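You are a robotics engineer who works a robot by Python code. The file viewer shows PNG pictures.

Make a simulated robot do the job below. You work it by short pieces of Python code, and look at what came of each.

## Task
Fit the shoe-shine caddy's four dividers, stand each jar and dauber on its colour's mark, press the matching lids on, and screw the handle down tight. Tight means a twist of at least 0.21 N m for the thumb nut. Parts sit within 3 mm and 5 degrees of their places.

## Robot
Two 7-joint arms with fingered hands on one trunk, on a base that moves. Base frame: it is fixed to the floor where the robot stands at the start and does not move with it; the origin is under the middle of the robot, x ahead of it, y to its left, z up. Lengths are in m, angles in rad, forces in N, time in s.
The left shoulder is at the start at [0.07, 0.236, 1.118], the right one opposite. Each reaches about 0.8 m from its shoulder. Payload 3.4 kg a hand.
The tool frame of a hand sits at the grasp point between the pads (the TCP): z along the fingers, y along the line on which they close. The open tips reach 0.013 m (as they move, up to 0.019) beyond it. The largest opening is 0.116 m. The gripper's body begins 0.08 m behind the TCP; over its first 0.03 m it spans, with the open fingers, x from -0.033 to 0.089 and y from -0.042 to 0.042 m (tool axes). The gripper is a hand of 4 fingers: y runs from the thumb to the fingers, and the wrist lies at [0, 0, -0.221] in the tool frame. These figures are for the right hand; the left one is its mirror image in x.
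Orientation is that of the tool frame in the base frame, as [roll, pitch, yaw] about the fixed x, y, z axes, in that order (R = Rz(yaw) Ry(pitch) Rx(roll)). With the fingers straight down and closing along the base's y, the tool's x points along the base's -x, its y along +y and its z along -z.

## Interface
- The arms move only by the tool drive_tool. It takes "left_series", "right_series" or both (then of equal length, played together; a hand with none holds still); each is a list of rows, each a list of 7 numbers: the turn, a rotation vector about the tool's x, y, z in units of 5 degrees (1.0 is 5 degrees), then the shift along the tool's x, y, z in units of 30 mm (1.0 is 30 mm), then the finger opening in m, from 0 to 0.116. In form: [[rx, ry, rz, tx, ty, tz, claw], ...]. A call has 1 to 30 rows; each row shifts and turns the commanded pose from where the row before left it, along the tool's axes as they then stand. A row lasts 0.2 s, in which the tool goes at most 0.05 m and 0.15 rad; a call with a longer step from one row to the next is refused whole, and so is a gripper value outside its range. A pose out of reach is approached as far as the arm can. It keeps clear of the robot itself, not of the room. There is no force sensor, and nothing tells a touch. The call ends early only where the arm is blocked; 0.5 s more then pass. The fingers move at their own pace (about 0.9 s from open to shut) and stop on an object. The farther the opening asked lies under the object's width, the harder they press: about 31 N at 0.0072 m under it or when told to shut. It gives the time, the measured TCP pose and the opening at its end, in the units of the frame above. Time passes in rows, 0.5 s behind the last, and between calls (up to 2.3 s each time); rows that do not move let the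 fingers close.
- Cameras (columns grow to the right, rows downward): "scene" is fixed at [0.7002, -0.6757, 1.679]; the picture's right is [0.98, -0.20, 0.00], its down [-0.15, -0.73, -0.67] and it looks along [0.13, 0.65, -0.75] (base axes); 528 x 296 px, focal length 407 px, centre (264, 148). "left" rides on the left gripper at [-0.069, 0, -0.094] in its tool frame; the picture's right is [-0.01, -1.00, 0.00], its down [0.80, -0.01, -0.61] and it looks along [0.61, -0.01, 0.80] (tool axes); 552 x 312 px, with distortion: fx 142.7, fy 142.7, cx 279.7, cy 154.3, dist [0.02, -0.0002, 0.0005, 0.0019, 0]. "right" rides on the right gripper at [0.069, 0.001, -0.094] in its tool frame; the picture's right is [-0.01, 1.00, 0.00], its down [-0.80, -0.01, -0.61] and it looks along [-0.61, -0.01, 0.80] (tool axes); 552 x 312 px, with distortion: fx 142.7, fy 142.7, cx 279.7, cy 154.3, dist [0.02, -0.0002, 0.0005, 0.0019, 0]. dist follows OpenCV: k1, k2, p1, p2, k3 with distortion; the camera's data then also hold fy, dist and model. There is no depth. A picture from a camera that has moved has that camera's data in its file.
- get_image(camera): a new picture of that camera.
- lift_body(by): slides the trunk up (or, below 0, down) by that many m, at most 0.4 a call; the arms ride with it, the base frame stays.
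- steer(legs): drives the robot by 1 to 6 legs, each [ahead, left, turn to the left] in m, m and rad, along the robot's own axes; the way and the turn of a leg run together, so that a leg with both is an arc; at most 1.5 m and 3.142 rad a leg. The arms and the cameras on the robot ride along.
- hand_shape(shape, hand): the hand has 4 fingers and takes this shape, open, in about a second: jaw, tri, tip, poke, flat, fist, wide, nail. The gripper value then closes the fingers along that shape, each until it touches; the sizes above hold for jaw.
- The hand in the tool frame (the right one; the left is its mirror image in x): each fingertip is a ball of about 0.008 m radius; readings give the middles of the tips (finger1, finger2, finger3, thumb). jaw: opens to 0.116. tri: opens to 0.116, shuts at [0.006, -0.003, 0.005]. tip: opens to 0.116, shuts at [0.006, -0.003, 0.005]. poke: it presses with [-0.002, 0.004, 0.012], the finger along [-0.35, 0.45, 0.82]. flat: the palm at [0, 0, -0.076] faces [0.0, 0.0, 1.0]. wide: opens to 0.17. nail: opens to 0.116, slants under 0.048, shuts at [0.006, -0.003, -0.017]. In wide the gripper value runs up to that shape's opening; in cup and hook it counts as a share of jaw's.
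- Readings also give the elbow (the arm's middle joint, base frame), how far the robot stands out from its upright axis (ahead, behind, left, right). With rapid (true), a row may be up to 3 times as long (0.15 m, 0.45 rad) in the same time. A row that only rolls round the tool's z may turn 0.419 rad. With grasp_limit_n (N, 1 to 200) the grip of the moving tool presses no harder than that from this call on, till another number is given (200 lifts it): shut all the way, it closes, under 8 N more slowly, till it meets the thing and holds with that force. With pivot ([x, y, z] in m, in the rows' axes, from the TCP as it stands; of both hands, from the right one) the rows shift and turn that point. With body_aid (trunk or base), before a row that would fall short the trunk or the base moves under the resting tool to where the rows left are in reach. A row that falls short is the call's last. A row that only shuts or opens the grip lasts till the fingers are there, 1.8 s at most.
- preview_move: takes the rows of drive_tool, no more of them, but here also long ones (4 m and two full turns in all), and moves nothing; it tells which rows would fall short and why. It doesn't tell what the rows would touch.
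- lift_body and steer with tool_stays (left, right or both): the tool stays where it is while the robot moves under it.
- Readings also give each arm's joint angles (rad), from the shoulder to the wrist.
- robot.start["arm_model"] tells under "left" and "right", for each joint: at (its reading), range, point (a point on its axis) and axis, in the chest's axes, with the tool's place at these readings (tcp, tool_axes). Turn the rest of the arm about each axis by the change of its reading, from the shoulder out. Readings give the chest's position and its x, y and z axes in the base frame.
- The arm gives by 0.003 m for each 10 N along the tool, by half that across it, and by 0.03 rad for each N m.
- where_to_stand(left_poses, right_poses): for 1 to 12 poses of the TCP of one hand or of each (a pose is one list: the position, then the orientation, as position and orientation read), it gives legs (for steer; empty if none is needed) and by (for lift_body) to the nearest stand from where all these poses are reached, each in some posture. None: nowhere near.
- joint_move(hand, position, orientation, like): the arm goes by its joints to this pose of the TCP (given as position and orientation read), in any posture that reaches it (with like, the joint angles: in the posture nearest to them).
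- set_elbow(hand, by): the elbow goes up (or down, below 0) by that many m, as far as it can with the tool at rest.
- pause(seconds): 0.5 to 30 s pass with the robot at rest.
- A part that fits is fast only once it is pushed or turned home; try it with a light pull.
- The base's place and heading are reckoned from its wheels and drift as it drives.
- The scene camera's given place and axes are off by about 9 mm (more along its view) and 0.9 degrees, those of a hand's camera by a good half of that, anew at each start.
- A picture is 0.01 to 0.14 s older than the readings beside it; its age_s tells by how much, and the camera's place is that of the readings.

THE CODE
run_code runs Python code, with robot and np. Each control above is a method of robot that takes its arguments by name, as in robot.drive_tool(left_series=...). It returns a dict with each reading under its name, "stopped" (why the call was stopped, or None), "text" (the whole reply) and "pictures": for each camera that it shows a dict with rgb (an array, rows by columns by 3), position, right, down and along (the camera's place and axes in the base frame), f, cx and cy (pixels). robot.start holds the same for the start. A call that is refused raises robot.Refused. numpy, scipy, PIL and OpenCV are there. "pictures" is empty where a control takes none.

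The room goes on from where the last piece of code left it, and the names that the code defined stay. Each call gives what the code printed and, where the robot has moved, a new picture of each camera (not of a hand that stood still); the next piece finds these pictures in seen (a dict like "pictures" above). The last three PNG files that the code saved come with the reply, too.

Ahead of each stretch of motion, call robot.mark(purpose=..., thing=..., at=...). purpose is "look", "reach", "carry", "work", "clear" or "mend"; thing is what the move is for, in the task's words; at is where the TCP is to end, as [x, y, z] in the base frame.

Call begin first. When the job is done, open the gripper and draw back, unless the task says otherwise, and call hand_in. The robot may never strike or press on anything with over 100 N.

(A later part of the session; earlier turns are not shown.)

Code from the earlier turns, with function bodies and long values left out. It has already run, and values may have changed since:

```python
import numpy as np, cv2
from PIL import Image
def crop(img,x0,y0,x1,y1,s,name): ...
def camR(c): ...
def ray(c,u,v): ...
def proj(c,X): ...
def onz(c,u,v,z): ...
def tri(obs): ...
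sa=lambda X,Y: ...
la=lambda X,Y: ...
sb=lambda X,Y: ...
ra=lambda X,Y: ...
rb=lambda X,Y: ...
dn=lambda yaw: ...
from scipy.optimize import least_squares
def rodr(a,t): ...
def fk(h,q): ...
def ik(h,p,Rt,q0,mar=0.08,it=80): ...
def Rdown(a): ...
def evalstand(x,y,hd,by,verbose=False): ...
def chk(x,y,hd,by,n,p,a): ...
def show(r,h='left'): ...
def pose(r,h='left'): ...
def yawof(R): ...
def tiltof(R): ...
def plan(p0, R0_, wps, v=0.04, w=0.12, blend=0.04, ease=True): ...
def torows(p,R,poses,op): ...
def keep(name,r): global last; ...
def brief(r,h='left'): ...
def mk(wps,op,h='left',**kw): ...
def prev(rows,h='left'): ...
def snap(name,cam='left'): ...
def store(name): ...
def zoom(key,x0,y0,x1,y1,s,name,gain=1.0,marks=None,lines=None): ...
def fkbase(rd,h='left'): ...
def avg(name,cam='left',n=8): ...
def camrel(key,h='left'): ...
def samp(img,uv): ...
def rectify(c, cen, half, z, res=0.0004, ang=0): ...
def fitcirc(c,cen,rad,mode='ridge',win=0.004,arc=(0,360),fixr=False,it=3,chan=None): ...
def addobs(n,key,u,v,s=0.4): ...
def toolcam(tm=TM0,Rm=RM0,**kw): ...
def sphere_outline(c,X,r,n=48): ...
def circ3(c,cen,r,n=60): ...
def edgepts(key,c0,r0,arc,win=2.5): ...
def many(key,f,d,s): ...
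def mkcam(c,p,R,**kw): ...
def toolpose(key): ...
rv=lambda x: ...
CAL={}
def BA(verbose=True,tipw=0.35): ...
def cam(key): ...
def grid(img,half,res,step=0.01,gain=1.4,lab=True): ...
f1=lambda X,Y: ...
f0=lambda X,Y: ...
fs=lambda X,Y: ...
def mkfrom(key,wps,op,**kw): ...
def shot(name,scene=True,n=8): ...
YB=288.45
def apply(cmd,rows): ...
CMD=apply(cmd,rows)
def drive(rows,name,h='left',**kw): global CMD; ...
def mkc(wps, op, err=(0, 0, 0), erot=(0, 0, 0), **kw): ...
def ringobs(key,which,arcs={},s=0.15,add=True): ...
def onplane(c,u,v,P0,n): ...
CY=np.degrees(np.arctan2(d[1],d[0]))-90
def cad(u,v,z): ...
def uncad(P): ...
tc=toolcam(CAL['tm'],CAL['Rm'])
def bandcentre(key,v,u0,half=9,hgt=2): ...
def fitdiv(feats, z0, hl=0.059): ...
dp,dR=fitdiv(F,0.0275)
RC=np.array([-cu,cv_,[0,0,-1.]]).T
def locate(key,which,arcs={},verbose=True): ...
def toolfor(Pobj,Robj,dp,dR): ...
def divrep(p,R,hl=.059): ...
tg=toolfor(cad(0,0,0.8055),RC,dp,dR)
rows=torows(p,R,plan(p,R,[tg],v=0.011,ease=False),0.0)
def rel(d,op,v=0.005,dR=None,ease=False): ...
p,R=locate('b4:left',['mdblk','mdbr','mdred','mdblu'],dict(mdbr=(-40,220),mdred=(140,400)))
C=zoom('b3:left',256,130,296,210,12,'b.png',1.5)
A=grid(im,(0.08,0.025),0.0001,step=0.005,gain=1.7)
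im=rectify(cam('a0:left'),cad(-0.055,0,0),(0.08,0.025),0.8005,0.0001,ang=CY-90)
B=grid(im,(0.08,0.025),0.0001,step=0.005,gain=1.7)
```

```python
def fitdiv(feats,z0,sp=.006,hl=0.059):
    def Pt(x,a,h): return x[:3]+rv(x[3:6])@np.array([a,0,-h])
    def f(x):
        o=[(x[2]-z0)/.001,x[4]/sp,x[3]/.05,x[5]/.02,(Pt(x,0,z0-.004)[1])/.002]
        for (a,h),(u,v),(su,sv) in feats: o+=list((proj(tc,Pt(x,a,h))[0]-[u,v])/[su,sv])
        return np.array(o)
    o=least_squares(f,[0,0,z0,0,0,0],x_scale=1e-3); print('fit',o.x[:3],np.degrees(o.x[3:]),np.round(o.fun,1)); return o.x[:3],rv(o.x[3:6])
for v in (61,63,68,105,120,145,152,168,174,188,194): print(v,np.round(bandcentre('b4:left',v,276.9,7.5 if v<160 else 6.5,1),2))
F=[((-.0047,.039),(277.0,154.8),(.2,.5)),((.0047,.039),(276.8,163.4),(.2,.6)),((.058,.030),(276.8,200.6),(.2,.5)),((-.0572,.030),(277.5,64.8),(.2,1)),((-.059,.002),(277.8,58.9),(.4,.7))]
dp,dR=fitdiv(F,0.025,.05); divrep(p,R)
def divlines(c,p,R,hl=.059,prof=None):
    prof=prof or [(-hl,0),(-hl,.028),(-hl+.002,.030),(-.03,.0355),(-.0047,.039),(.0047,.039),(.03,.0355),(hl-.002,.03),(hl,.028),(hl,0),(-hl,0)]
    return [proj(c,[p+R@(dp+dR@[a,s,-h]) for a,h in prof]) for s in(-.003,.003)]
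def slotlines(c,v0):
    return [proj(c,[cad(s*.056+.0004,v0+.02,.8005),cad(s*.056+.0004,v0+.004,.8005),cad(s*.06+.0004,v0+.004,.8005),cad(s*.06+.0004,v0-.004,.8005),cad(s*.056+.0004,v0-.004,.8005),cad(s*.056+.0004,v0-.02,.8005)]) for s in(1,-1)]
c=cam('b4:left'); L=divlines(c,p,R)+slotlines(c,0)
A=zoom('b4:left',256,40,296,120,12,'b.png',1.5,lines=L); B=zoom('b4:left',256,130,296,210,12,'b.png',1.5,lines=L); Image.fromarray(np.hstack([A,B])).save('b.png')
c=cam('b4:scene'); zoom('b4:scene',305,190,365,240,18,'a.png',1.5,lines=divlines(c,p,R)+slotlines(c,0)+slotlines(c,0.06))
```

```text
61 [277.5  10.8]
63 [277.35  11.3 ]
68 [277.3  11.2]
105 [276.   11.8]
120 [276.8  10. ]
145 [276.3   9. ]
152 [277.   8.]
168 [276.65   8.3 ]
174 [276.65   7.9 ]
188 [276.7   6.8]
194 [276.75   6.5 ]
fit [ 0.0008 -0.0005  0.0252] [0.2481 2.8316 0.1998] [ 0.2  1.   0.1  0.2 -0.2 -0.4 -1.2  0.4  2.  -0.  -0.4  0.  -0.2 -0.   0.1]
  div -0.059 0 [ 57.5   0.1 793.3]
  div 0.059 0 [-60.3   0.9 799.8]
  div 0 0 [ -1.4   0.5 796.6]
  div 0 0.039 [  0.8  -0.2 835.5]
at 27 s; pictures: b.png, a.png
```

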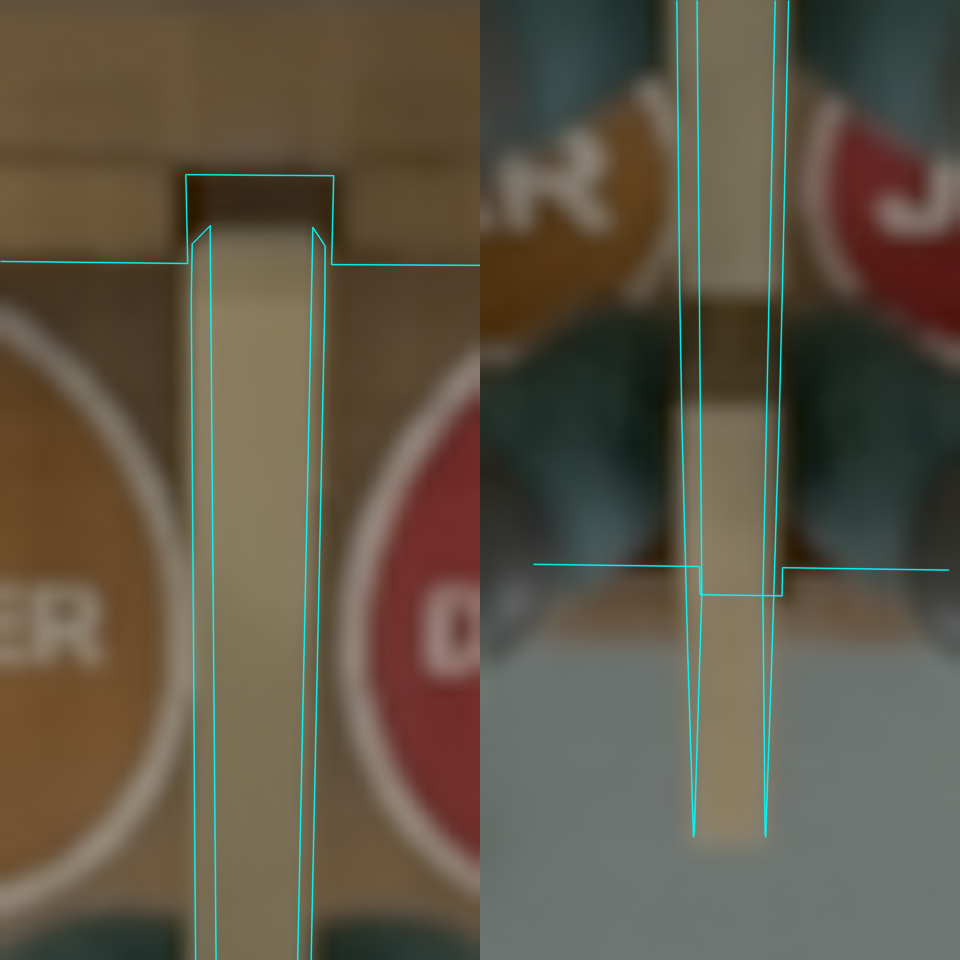

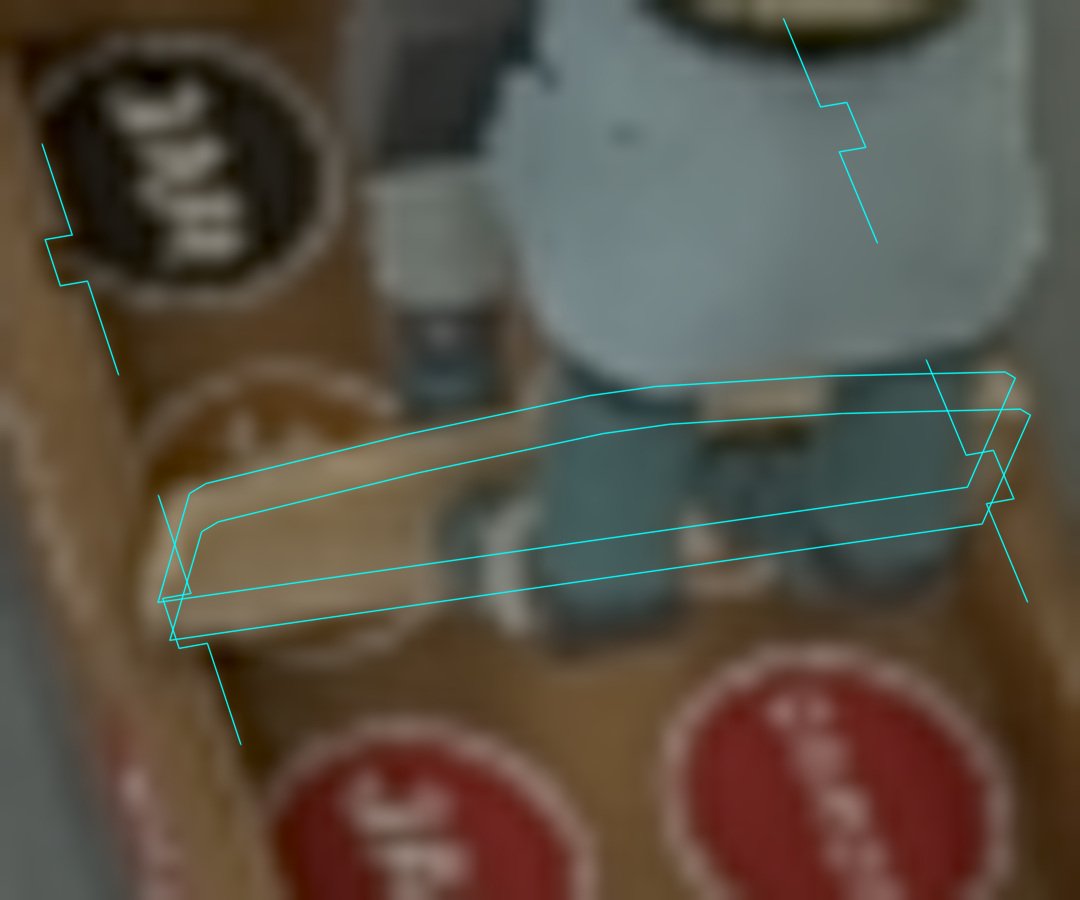

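```python
E0=np.array([0.0009,0.0012,0.0015]); ER0=np.array([-0.1,0.1,0.03])
def cmdfor(tg,E=None,ER=None):
    E=E0 if E is None else E; ER=ER0 if ER is None else ER
    return tg[0]-E, rv(-np.radians(ER))@tg[1]
tg=cmdfor(toolfor(cad(0.0009,0,0.8035),RC,dp,dR))
rows=torows(*CMD,plan(*CMD,[(CMD[0]+[0,0,0.008],CMD[1]),tg],v=0.008,ease=False,blend=0.002),0.0); print(len(rows))
robot.mark(purpose='mend',thing='first short divider',at=tg[0].tolist())
r=drive(rows,'b5'); shot('b5')
p,R=locate('b5:left',['mdblk','mdbr','mdred','mdblu'],dict(mdbr=(-40,220),mdred=(140,400))); divrep(p,R); print((p-CMD[0])*1000)
def divview(key,v0):
    c=cam(key); L=divlines(c,p,R)+slotlines(c,v0)
    ims=[zoom(key,261,40,291,120,12,'b.png',1.5,lines=l) for l in(None,L)]+[zoom(key,261,130,291,210,12,'b.png',1.5,lines=l) for l in(None,L)]
    Image.fromarray(np.hstack(ims)).save('b.png')
    print([(v,np.round(bandcentre(key,v,276.9,7.5 if v<160 else 6.5,1),2).tolist()) for v in (63,68,120,152,168,188,194)])
divview('b5:left',0)
```

```text
2
t 28.0 stop None p [ 0.9942 -0.1883  0.8268] yaw 179.85 lean [3.15 0.2 ] w 0.0048 q [1.306, 0.873, -1.669, 1.628, -1.817, 1.257, -0.52] elb [0.806, 0.0483, 1.1425] chest [0.4558, -0.3046, 1.1955]
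   meas-cmd [ 0.5  0.2 -0.4] [-0.14 -0.22 -0.07]
b5 pose [ 0.9949 -0.1872  0.8276] yaw 179.87 lean [3.07 0.22] tips [[-0.0186, 0.0063, 0.0037], [0.0195, 0.0074, 0.0029], [0.0189, -0.0068, 0.003], [-0.0188, -0.0077, 0.0029]]
locate [-0.94  0.09  1.36] [-0.   -0.01  0.03] rms 0.34 4
  div -0.059 0 [ 59.4   0.1 804. ]
  div 0.059 0 [-58.6   0.2 803.5]
  div 0 0 [  0.4   0.2 803.7]
  div 0 0.039 [  0.2   0.2 842.7]
[0.2419 1.3817 1.7409]
[(63, [276.95, 11.3]), (68, [276.8, 11.4]), (120, [276.65, 9.9]), (152, [276.95, 8.1]), (168, [276.8, 8.2]), (188, [276.85, 6.5]), (194, [276.9, 6.4])]
at 28 s; pictures: scene, left, b.png
```

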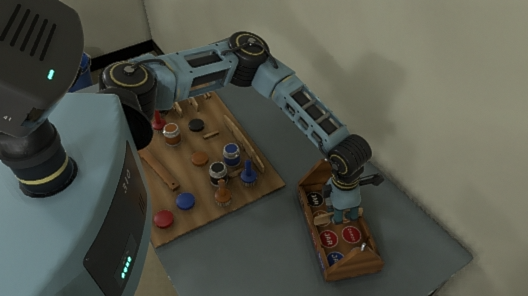

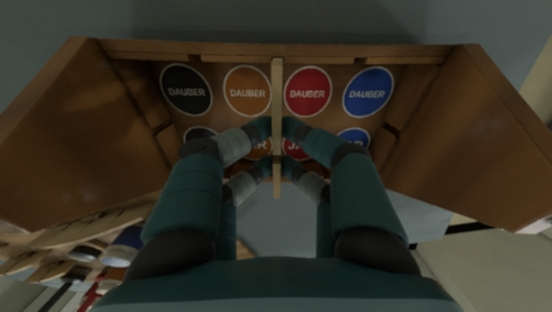

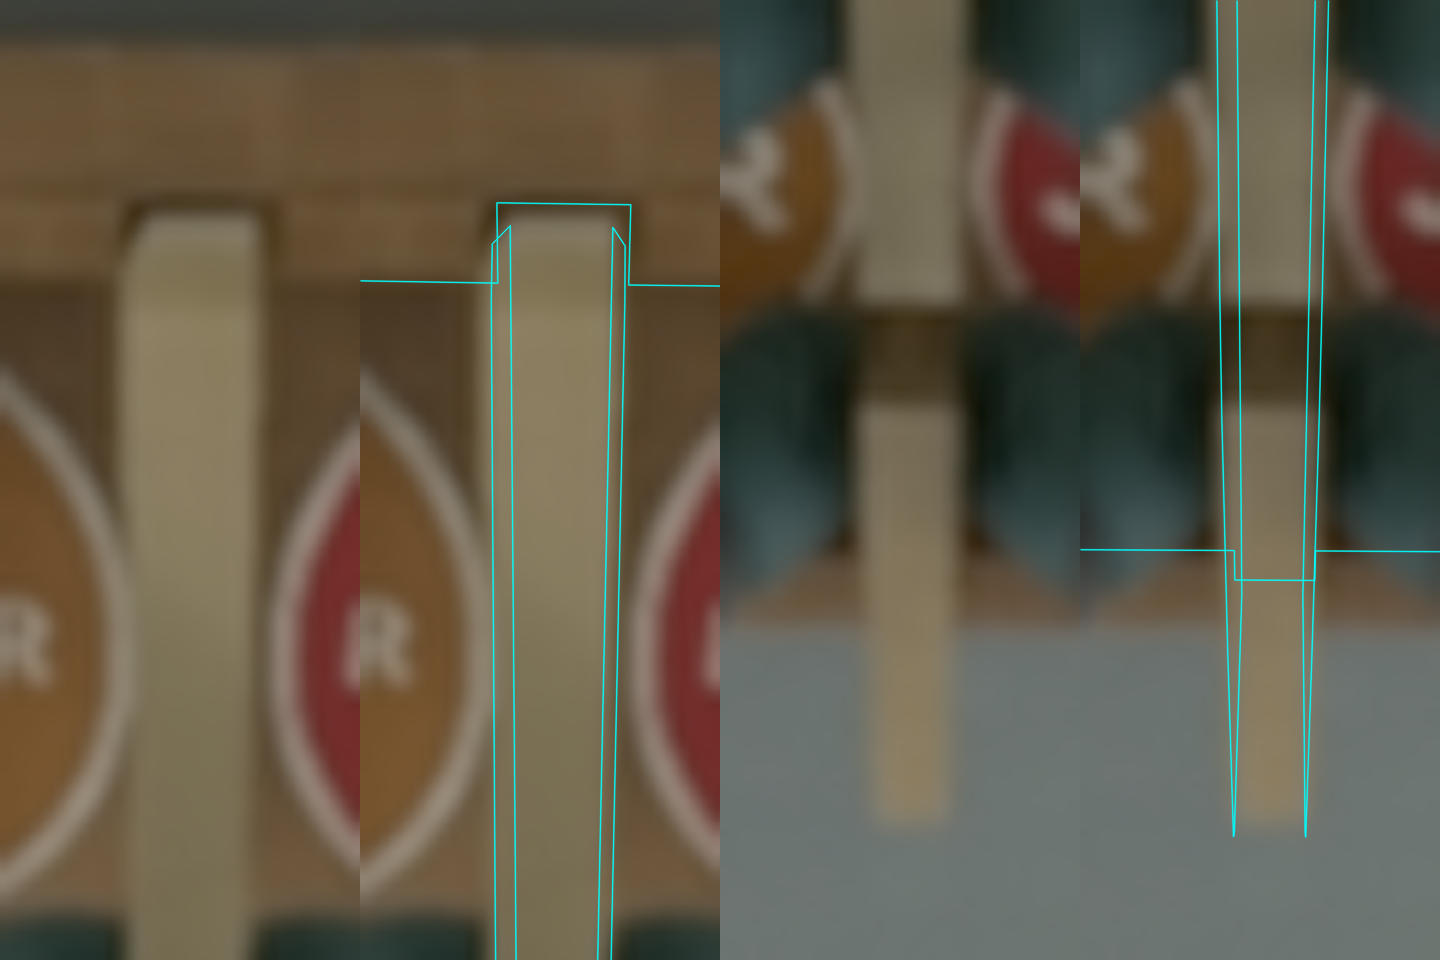

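```python
F=[((-.0047,.039),(276.95,155.5),(.2,.5)),((.0047,.039),(276.8,163.8),(.2,.6)),((.0585,.030),(276.9,198.75),(.2,.5)),((-.0572,.030),(276.8,65.8),(.2,1)),((-.059,.002),(277.5,57.75),(.3,.7))]
dp,dR=fitdiv(F,0.0258,.02); divrep(p,R)
t1=cmdfor(toolfor(cad(0.0009,0,0.7965),RC,dp,dR),np.array([0.0007,0.0012,0.0016]))
t2=(t1[0]+[0,0,-0.008],t1[1])
rows=torows(*CMD,plan(*CMD,[t1,t2],v=0.004,w=0.02,ease=False,blend=0.001),0.0); print(len(rows))
robot.mark(purpose='work',thing='first short divider',at=t2[0].tolist())
r=drive(rows,'b6'); shot('b6')
p,R=locate('b6:left',['mdblk','mdbr','mdred','mdblu'],dict(mdbr=(-40,220),mdred=(140,400))); divrep(p,R); print((p-CMD[0])*1000)
divview('b6:left',0)
```

```text
fit [-0.     -0.0005  0.0256] [ 0.3406  0.4479 -0.047 ] [-0.2  0.4  0.1 -0.  -0.2 -0.8 -1.2  0.   1.8  0.5 -0.4  0.5  0.1 -0.4  0. ]
  div -0.059 0 [ 60.1   0.4 806. ]
  div 0.059 0 [-57.7  -0.  800.6]
  div 0 0 [  1.2   0.2 803.3]
  div 0 0.039 [ -0.6   0.3 842.3]
5
t 29.4 stop None p [ 0.9946 -0.1871  0.8137] yaw 179.85 lean [0.75 0.26] w 0.0048 q [1.278, 0.838, -1.669, 1.553, -1.784, 1.25, -0.567] elb [0.8113, 0.0411, 1.1351] chest [0.4558, -0.3048, 1.1955]
   meas-cmd [0.4 1.4 1.2] [-0.18 -0.2   0.17]
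b6 pose [ 0.9949 -0.1868  0.813 ] yaw 179.86 lean [0.72 0.24] tips [[-0.0182, 0.0069, 0.003], [0.0195, 0.0074, 0.0029], [0.0189, -0.0068, 0.003], [-0.0188, -0.0077, 0.0029]]
locate [-0.25  0.01  0.91] [-0.   -0.01 -0.01] rms 0.24 4
  div -0.059 0 [ 59.8   0.6 788.5]
  div 0.059 0 [-58.2   0.3 788. ]
  div 0 0 [  0.8   0.5 788.3]
  div 0 0.039 [  0.6   0.5 827.3]
[0.4528 1.6961 1.3507]
[(63, [277.4, 11.2]), (68, [277.05, 11.7]), (120, [276.8, 10.2]), (152, [275.8, 10.0]), (168, [276.8, 8.2]), (188, [276.75, 6.7]), (194, [276.8, 6.4])]
at 29 s; pictures: scene, left, b.png
```

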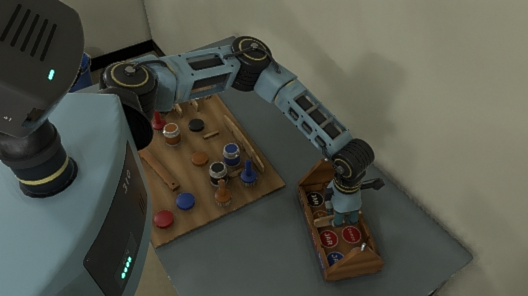

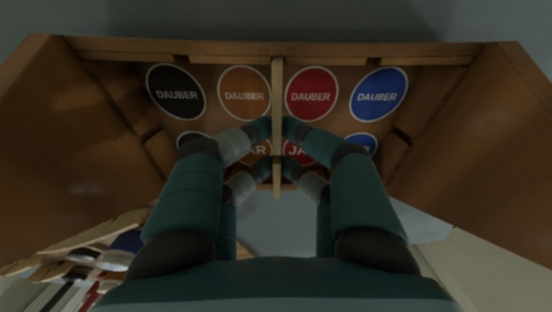

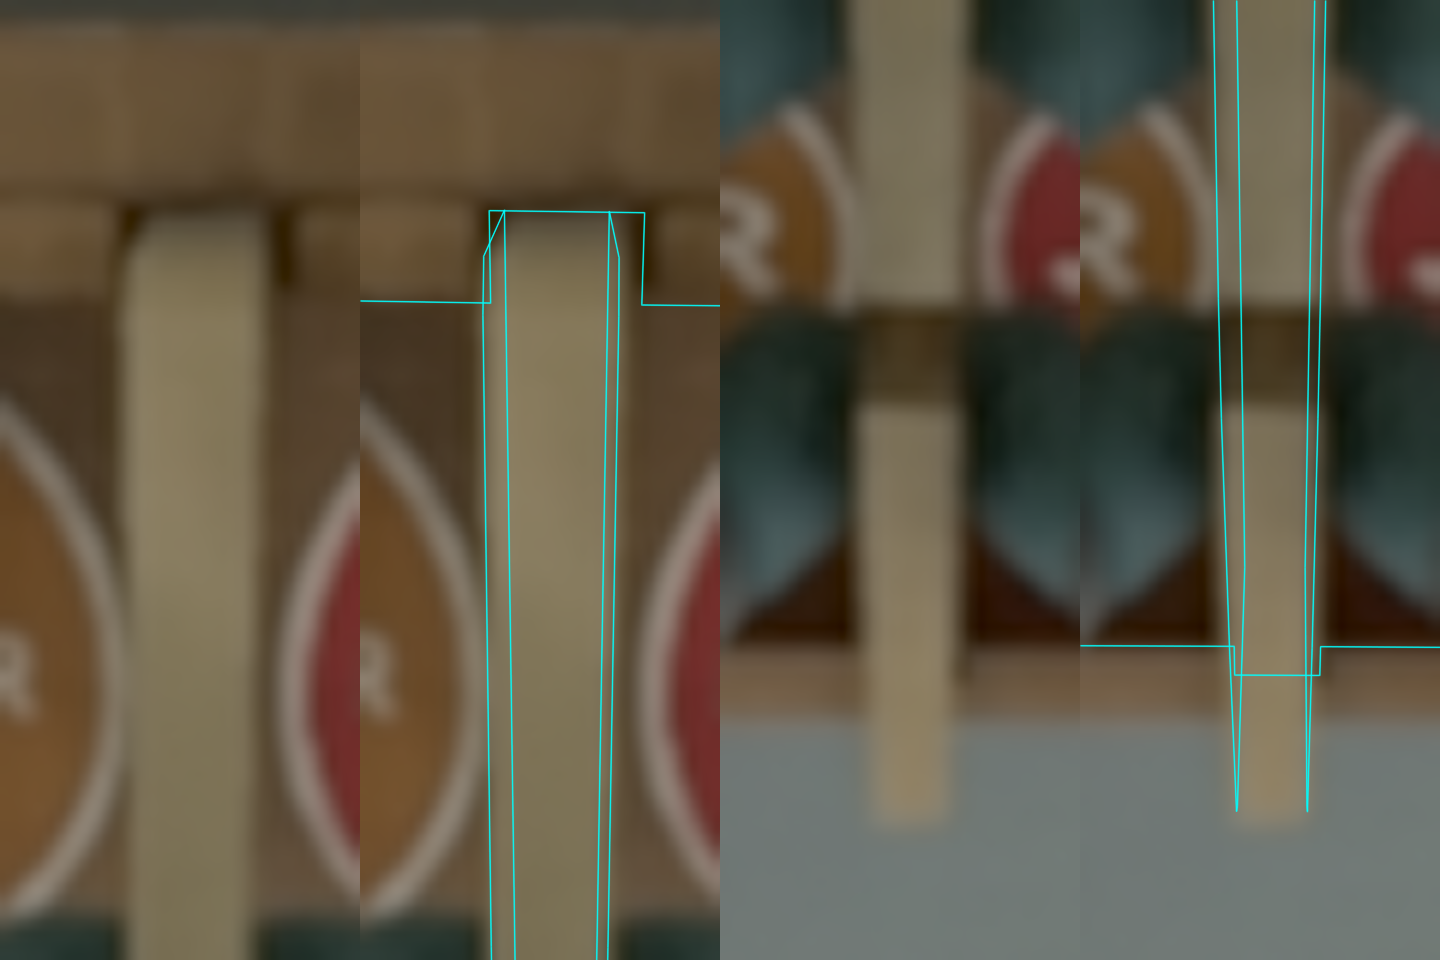

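```python
robot.mark(purpose='work',thing='first short divider',at=(CMD[0]+[0,0,-0.019]).tolist())
r=drive(rel([0,-0.0003,-0.0195],0.0,v=0.005),'b7'); shot('b7')
p,R=locate('b7:left',['mdblk','mdbr','mdred','mdblu'],dict(mdbr=(-40,220),mdred=(140,400))); divrep(p,R); print((p-CMD[0])*1000)
divview('b7:left',0)
```

```text
t 30.6 stop None p [ 0.9953 -0.1869  0.7955] yaw 179.97 lean [0.63 0.26] w 0.0049 q [1.246, 0.813, -1.677, 1.508, -1.796, 1.215, -0.579] elb [0.8107, 0.0351, 1.1303] chest [0.4546, -0.3053, 1.1967]
   meas-cmd [1.1 1.9 2.5] [-0.18 -0.08  0.29]
b7 pose [ 0.9957 -0.1872  0.7962] yaw 179.89 lean [0.55 0.27] tips [[-0.0182, 0.0069, 0.003], [0.0195, 0.0074, 0.0029], [0.0189, -0.0068, 0.003], [-0.0188, -0.0077, 0.0029]]
locate [-0.6   0.11  0.52] [-0.   -0.   -0.02] rms 0.12 4
  div -0.059 0 [ 60.2   0.4 771.2]
  div 0.059 0 [-57.8   0.1 771. ]
  div 0 0 [  1.2   0.3 771.1]
  div 0 0.039 [  1.1   0.3 810.1]
[0.9084 1.789  3.7031]
[(63, [276.85, 13.7]), (68, [277.35, 11.5]), (120, [277.0, 10.0]), (152, [277.0, 8.6]), (168, [276.9, 8.4]), (188, [276.95, 7.5]), (194, [276.9, 7.2])]
at 31 s; pictures: scene, left, b.png
```

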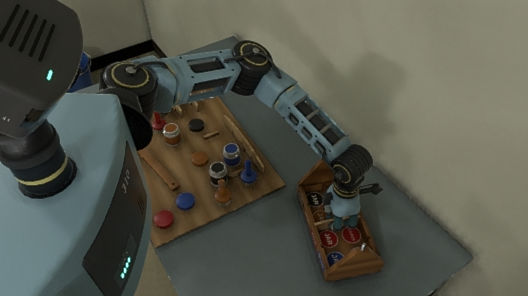

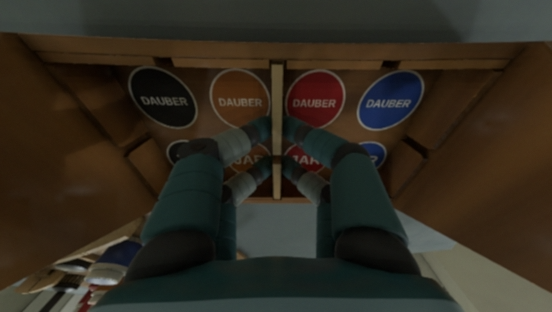

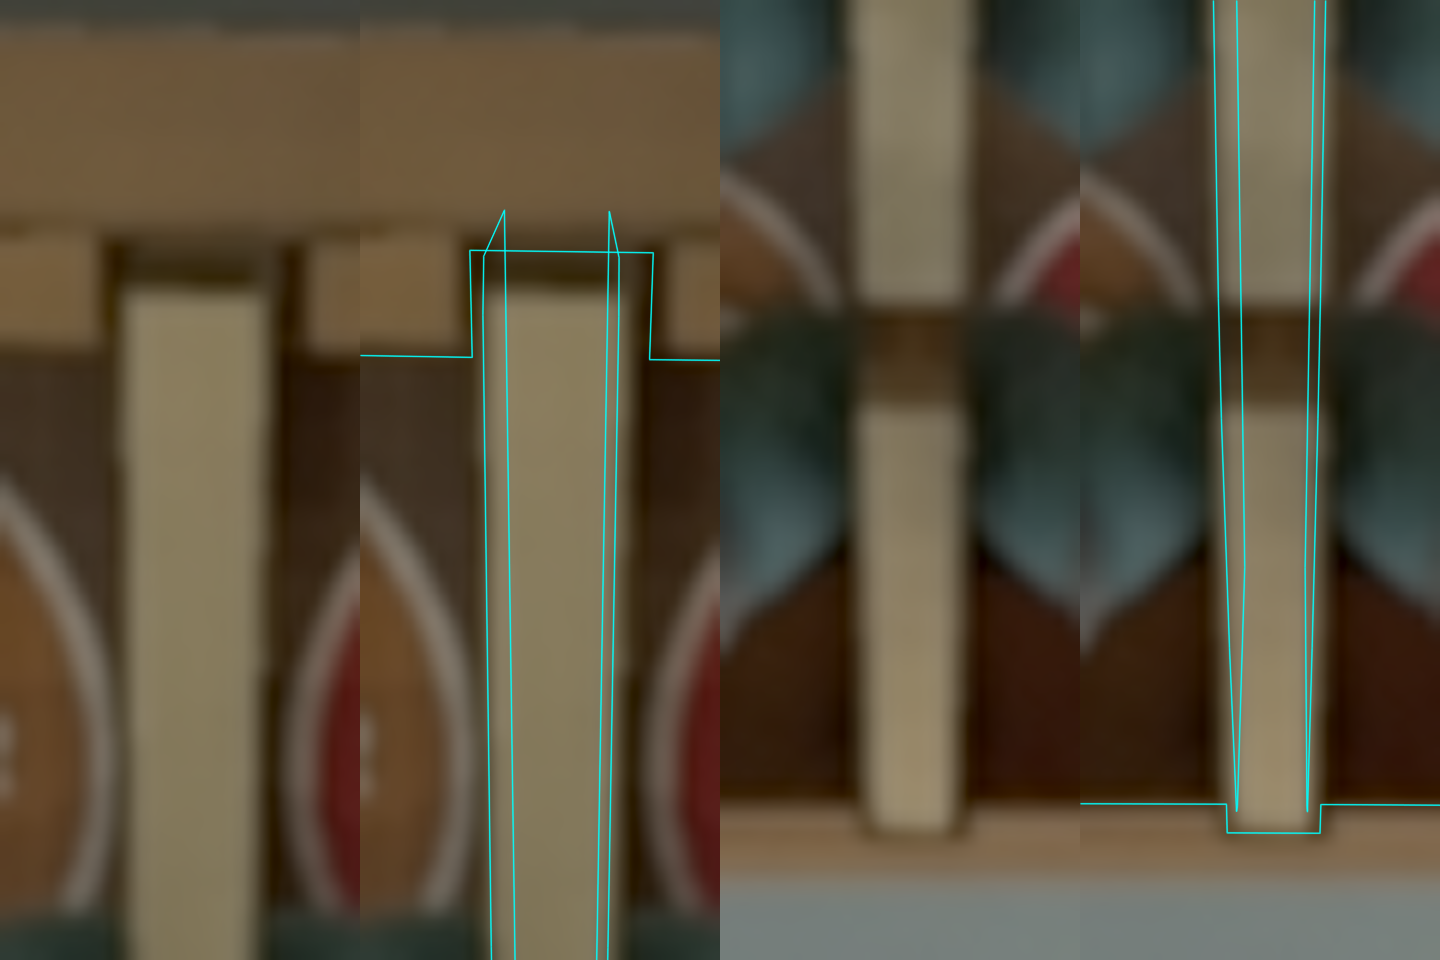

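```python
MD=['mdblk','mdbr','mdred','mdblu']; AR=dict(mdbr=(-40,220),mdred=(140,400))
r=drive(rel([0,0,-0.003],0.0),'b8'); shot('b8',False,4); p,R=locate('b8:left',MD,AR); divrep(p,R); print((p-CMD[0])*1000)
r=drive(rel([0,0,0.0085],0.0,v=0.0045),'b9'); shot('b9',False,4); p,R=locate('b9:left',MD,AR); divrep(p,R); print((p-CMD[0])*1000)
ims=[zoom(k,261,40,291,120,12,'b.png',1.5) for k in('b8:left','b9:left')]+[zoom(k,261,130,291,210,12,'b.png',1.5) for k in('b8:left','b9:left')]
Image.fromarray(np.hstack(ims)).save('b.png')
```

```text
t 31.2 stop None p [ 0.9954 -0.1869  0.7953] yaw 179.97 lean [0.63 0.26] w 0.0049 q [1.246, 0.81, -1.676, 1.501, -1.794, 1.215, -0.583] elb [0.8169, 0.029, 1.1286] chest [0.4538, -0.3057, 1.1969]
   meas-cmd [1.2 1.9 5.3] [-0.18 -0.08  0.29]
b8 pose [ 0.9958 -0.1872  0.796 ] yaw 179.90 lean [0.55 0.26] tips [[-0.0182, 0.0069, 0.003], [0.0195, 0.0074, 0.0029], [0.0189, -0.0068, 0.003], [-0.0188, -0.0077, 0.0029]]
locate [-0.63  0.07  0.53] [-0.01 -0.   -0.03] rms 0.19 4
  div -0.059 0 [ 60.2   0.4 771. ]
  div 0.059 0 [-57.8   0.  770.7]
  div 0 0 [  1.2   0.2 770.9]
  div 0 0.039 [  1.2   0.2 809.9]
[0.9867 1.7162 6.4537]
t 32.2 stop None p [ 0.9948 -0.189   0.799 ] yaw 179.97 lean [0.74 0.26] w 0.0042 q [1.253, 0.82, -1.674, 1.522, -1.796, 1.223, -0.572] elb [0.8111, 0.0359, 1.1297] chest [0.4554, -0.307, 1.196]
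   meas-cmd [ 0.6 -0.2  0.5] [-0.18 -0.2   0.29]
b9 pose [ 0.9952 -0.1882  0.7997] yaw 179.92 lean [0.72 0.2 ] tips [[-0.0182, 0.0069, 0.003], [0.0195, 0.0074, 0.0029], [0.0202, -0.0083, 0.0022], [-0.0187, -0.008, 0.0037]]
locate [-0.24  1.11  0.34] [ 0.01 -0.   -0.05] rms 0.15 4
  div -0.059 0 [ 60.1   0.4 774.7]
  div 0.059 0 [-57.9   0.1 774.2]
  div 0 0 [  1.1   0.2 774.4]
  div 0 0.039 [  0.9   0.3 813.4]
[0.8098 1.7835 1.5343]
at 32 s; pictures: scene, left, b.png
```

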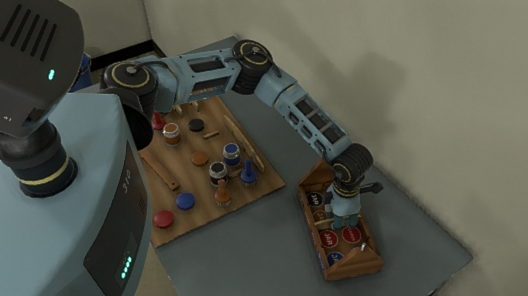

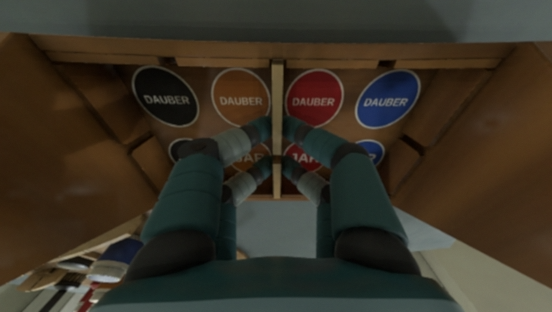

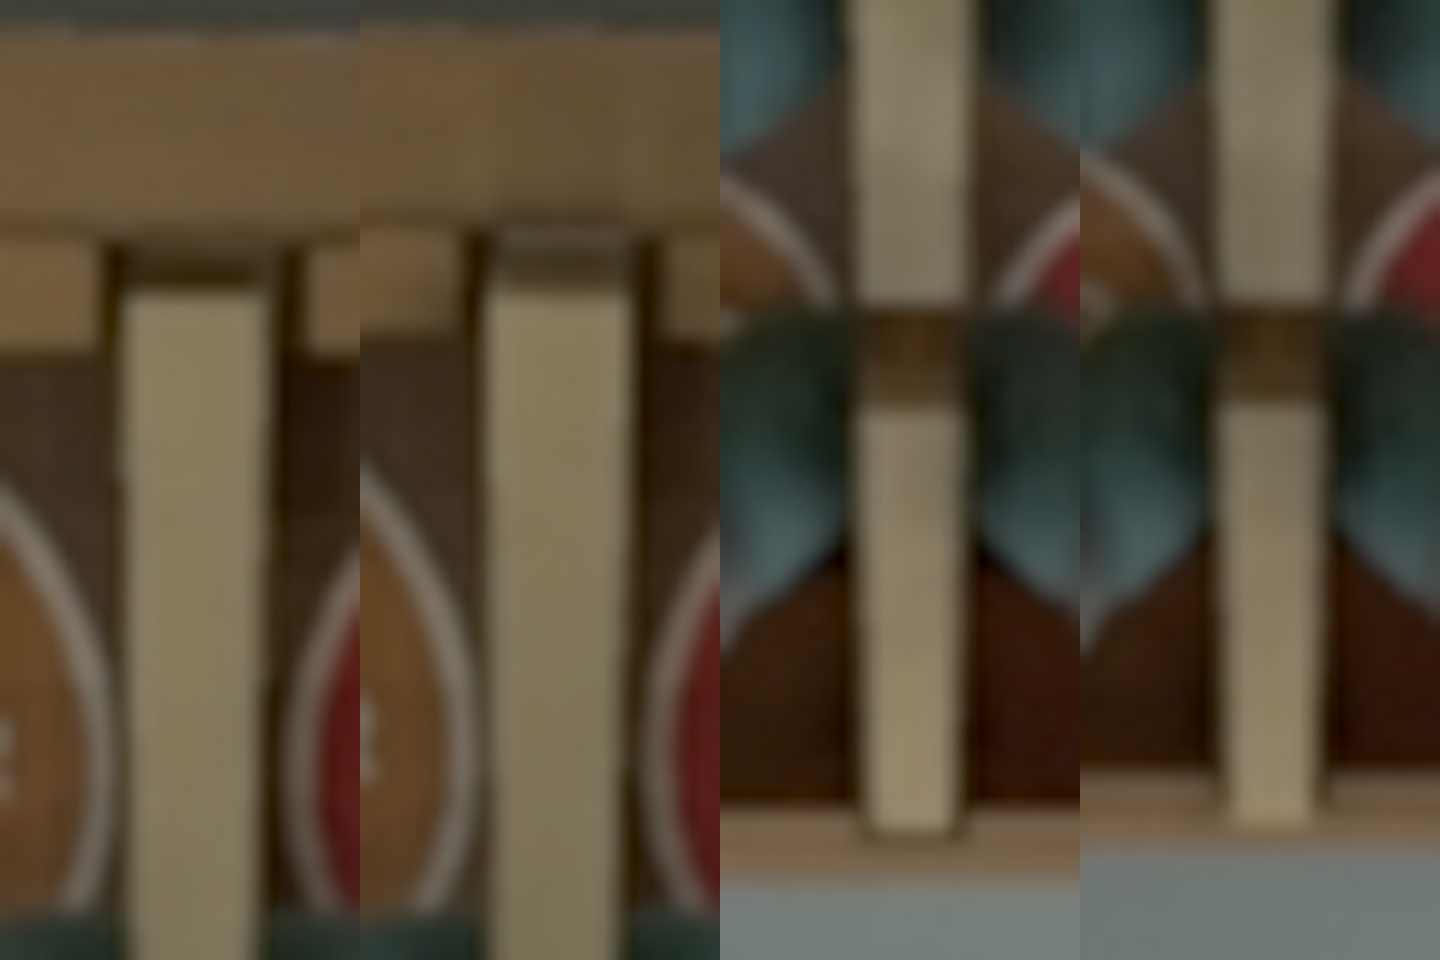

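```python
r=drive(rel([0,0,-0.0135],0.0,v=0.0045),'b10'); shot('b10',False,4); p,R=locate('b10:left',MD,AR); divrep(p,R); print((p-CMD[0])*1000)
```

```text
t 33.3 stop None p [ 0.996  -0.188   0.7941] yaw 179.85 lean [0.75 0.26] w 0.0054 q [1.243, 0.803, -1.672, 1.494, -1.796, 1.216, -0.585] elb [0.8126, 0.0303, 1.1257] chest [0.4516, -0.3062, 1.1957]
   meas-cmd [1.8 0.8 9.1] [-0.18 -0.2   0.17]
b10 pose [ 0.996  -0.1876  0.7948] yaw 179.81 lean [0.71 0.26] tips [[-0.0195, 0.0074, 0.004], [0.0195, 0.0074, 0.0029], [0.0187, -0.0063, 0.0033], [-0.0189, -0.0064, 0.0027]]
locate [-0.95 -0.34  1.24] [-0.   -0.01  0.  ] rms 0.56 4
  div -0.059 0 [ 60.2  -0.6 770.7]
  div 0.059 0 [-57.8  -0.8 770.2]
  div 0 0 [  1.2  -0.7 770.4]
  div 0 0.039 [  1.   -0.6 809.4]
[ 0.8825  0.849  11.0458]
at 33 s; pictures: scene, left
```

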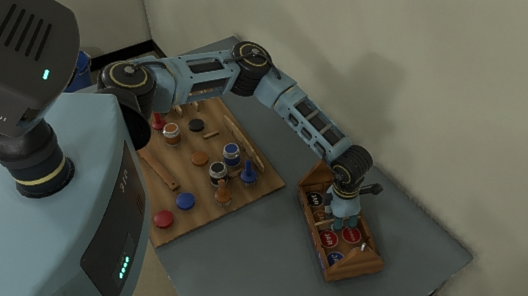

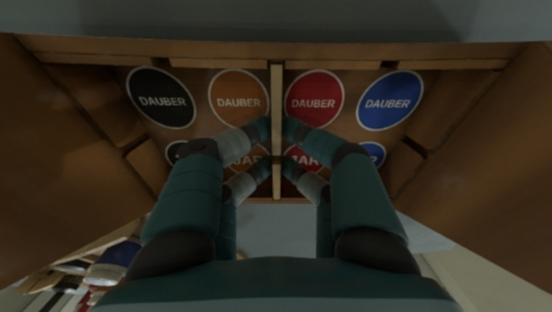

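```python
r=drive(rel([0,0,0.012],0.0,v=0.006),'b11'); shot('b11',False,4); p,R=locate('b11:left',MD,AR); divrep(p,R); print((p-CMD[0])*1000)
ims=[zoom(k,261,40,291,120,12,'b.png',1.5) for k in('b10:left','b11:left')]+[zoom(k,261,130,291,210,12,'b.png',1.5) for k in('b10:left','b11:left')]
Image.fromarray(np.hstack(ims)).save('b.png')
```

```text
t 34.3 stop None p [ 0.9956 -0.1876  0.7987] yaw 179.85 lean [0.75 0.26] w 0.0053 q [1.25, 0.819, -1.67, 1.518, -1.798, 1.223, -0.576] elb [0.8107, 0.0315, 1.1282] chest [0.4556, -0.3059, 1.1962]
   meas-cmd [1.4 1.2 1.7] [-0.18 -0.2   0.17]
b11 pose [ 0.9963 -0.1873  0.7985] yaw 179.84 lean [0.7  0.25] tips [[-0.0195, 0.0074, 0.004], [0.0193, 0.0077, 0.0042], [0.0187, -0.0063, 0.0033], [-0.0189, -0.0064, 0.0027]]
locate [-0.97 -0.06  0.66] [ 0.   -0.01 -0.04] rms 0.24 4
  div -0.059 0 [ 60.5   0.  773.8]
  div 0.059 0 [-57.5  -0.2 773.3]
  div 0 0 [  1.5  -0.1 773.5]
  div 0 0.039 [  1.3  -0.  812.5]
[1.1497 1.4672 2.128 ]
at 34 s; pictures: scene, left, b.png
```

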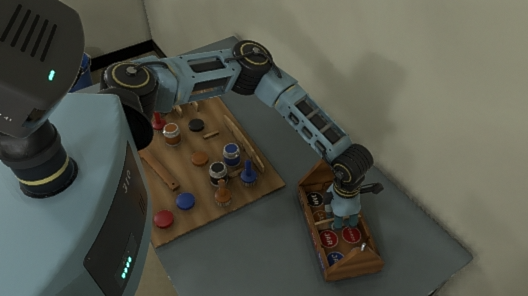

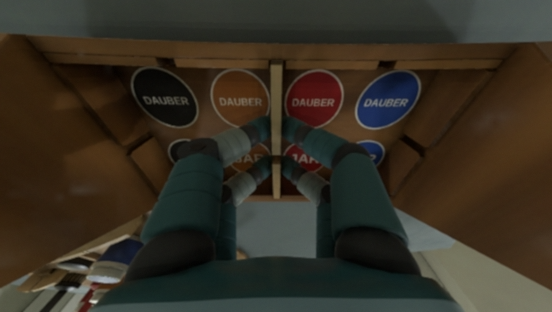

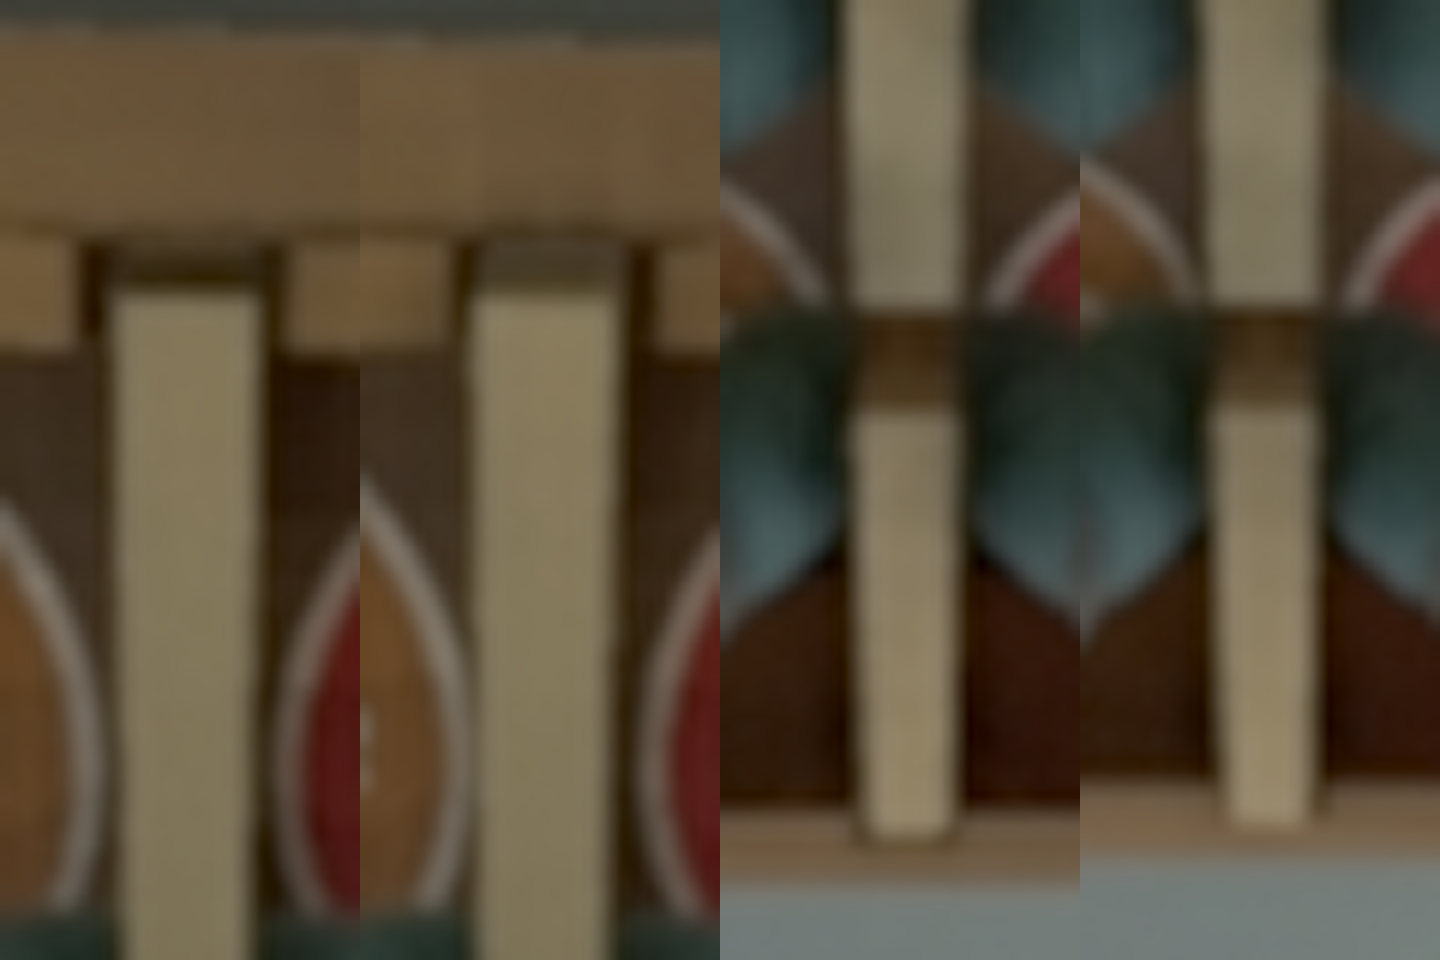

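```python
def seq(*parts):
    # parts: (waypoints, opening, plan options) or ('grip', opening); all in aim coordinates
    c=CMD; rows=[]
    for pt in parts:
        if isinstance(pt[0],str): new=[[0,0,0,0,0,0,float(pt[1])]]
        else: new=torows(*c,plan(*c,pt[0],**(pt[2] if len(pt)>2 else {})),pt[1])
        rows+=new; c=apply(c,new)
    return rows
Z=lambda h:np.array([0,0,h])
robot.mark(purpose='work',thing='first short divider',at=(CMD[0]+Z(-.004)).tolist())
r=drive(rel(Z(-0.004),0.0),'b12')
robot.mark(purpose='clear',thing='first short divider',at=(CMD[0]+Z(.04)).tolist())
r=drive(seq(('grip',0.02),([(CMD[0]+Z(.045),CMD[1])],0.02,dict(v=.025,ease=False))),'b13'); shot('b13')
zoom('b13:left',100,0,460,260,4,'a.png',1.4)
X=CAL['X']; g=np.r_[((X['s2a']+X['s2b'])/2)[:2],0.795]; EB=np.array([-0.0017,0.0010,0.0008]); ERB=np.array([-.15,.03,.15])
G=cmdfor((g,Rdown(YB)),EB,ERB)
rows=seq(([(cad(-0.005,0,0.94),CMD[1]),((0.88,0.10,0.94),Rdown(235)),(G[0]+Z(.10),G[1]),(G[0]+Z(.022),G[1])],0.026,dict(v=.047,w=.14,blend=.06)),([G],0.026,dict(v=.008,ease=False))); print(len(rows))
robot.mark(purpose='reach',thing='second short divider',at=g.tolist())
r=drive(rows,'c1'); p,R=shot('c1',False); print(p-g)
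im=rectify(cam('c1:left'),g,(0.075,0.03),0.7966,0.0001,ang=YB); Image.fromarray(grid(im,(0.075,0.03),0.0001)).save('c.png')
```

```text
t 35.1 stop None p [ 0.9954 -0.1891  0.7964] yaw 179.85 lean [0.63 0.26] w 0.0053 q [1.244, 0.81, -1.67, 1.503, -1.796, 1.22, -0.581] elb [0.8126, 0.035, 1.1254] chest [0.4552, -0.3056, 1.1964]
   meas-cmd [ 1.2 -0.3  3.4] [-0.18 -0.08  0.17]
t 36.9 stop None p [ 0.9957 -0.1888  0.8403] yaw 179.91 lean [0.8 0.2] w 0.0188 q [1.311, 0.864, -1.635, 1.595, -1.766, 1.309, -0.562] elb [0.8101, 0.0437, 1.1446] chest [0.4558, -0.3056, 1.1963]
   meas-cmd [1.5 0.  2.3] [-0.24 -0.25  0.23]
b13 pose [ 0.9967 -0.1874  0.8399] yaw 179.86 lean [0.71 0.17] tips [[-0.0191, 0.0174, 0.0044], [0.0188, 0.0188, 0.0055], [0.0197, -0.0174, 0.0053], [-0.0187, -0.0178, 0.0054]]
22
t 42.6 stop None p [0.6786 0.3677 0.7923] yaw 288.15 lean [0.43 0.26] w 0.0239 q [1.686, 2.21, -2.189, 1.241, -1.456, 1.045, -0.414] elb [0.4982, 0.1695, 1.1618] chest [0.4525, -0.303, 1.1957]
   meas-cmd [ 1.8  0.8 -1.9] [ 0.11 -0.4  -0.15]
c1 pose [0.6784 0.3681 0.7927] yaw 288.18 lean [0.41 0.16] tips [[-0.0189, 0.021, 0.0052], [0.0187, 0.0208, 0.0048], [0.0185, -0.0212, 0.0052], [-0.019, -0.0211, 0.0045]]
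[ 0.0033  0.0002 -0.0023]
at 43 s; pictures: scene, left, a.png, c.png
```

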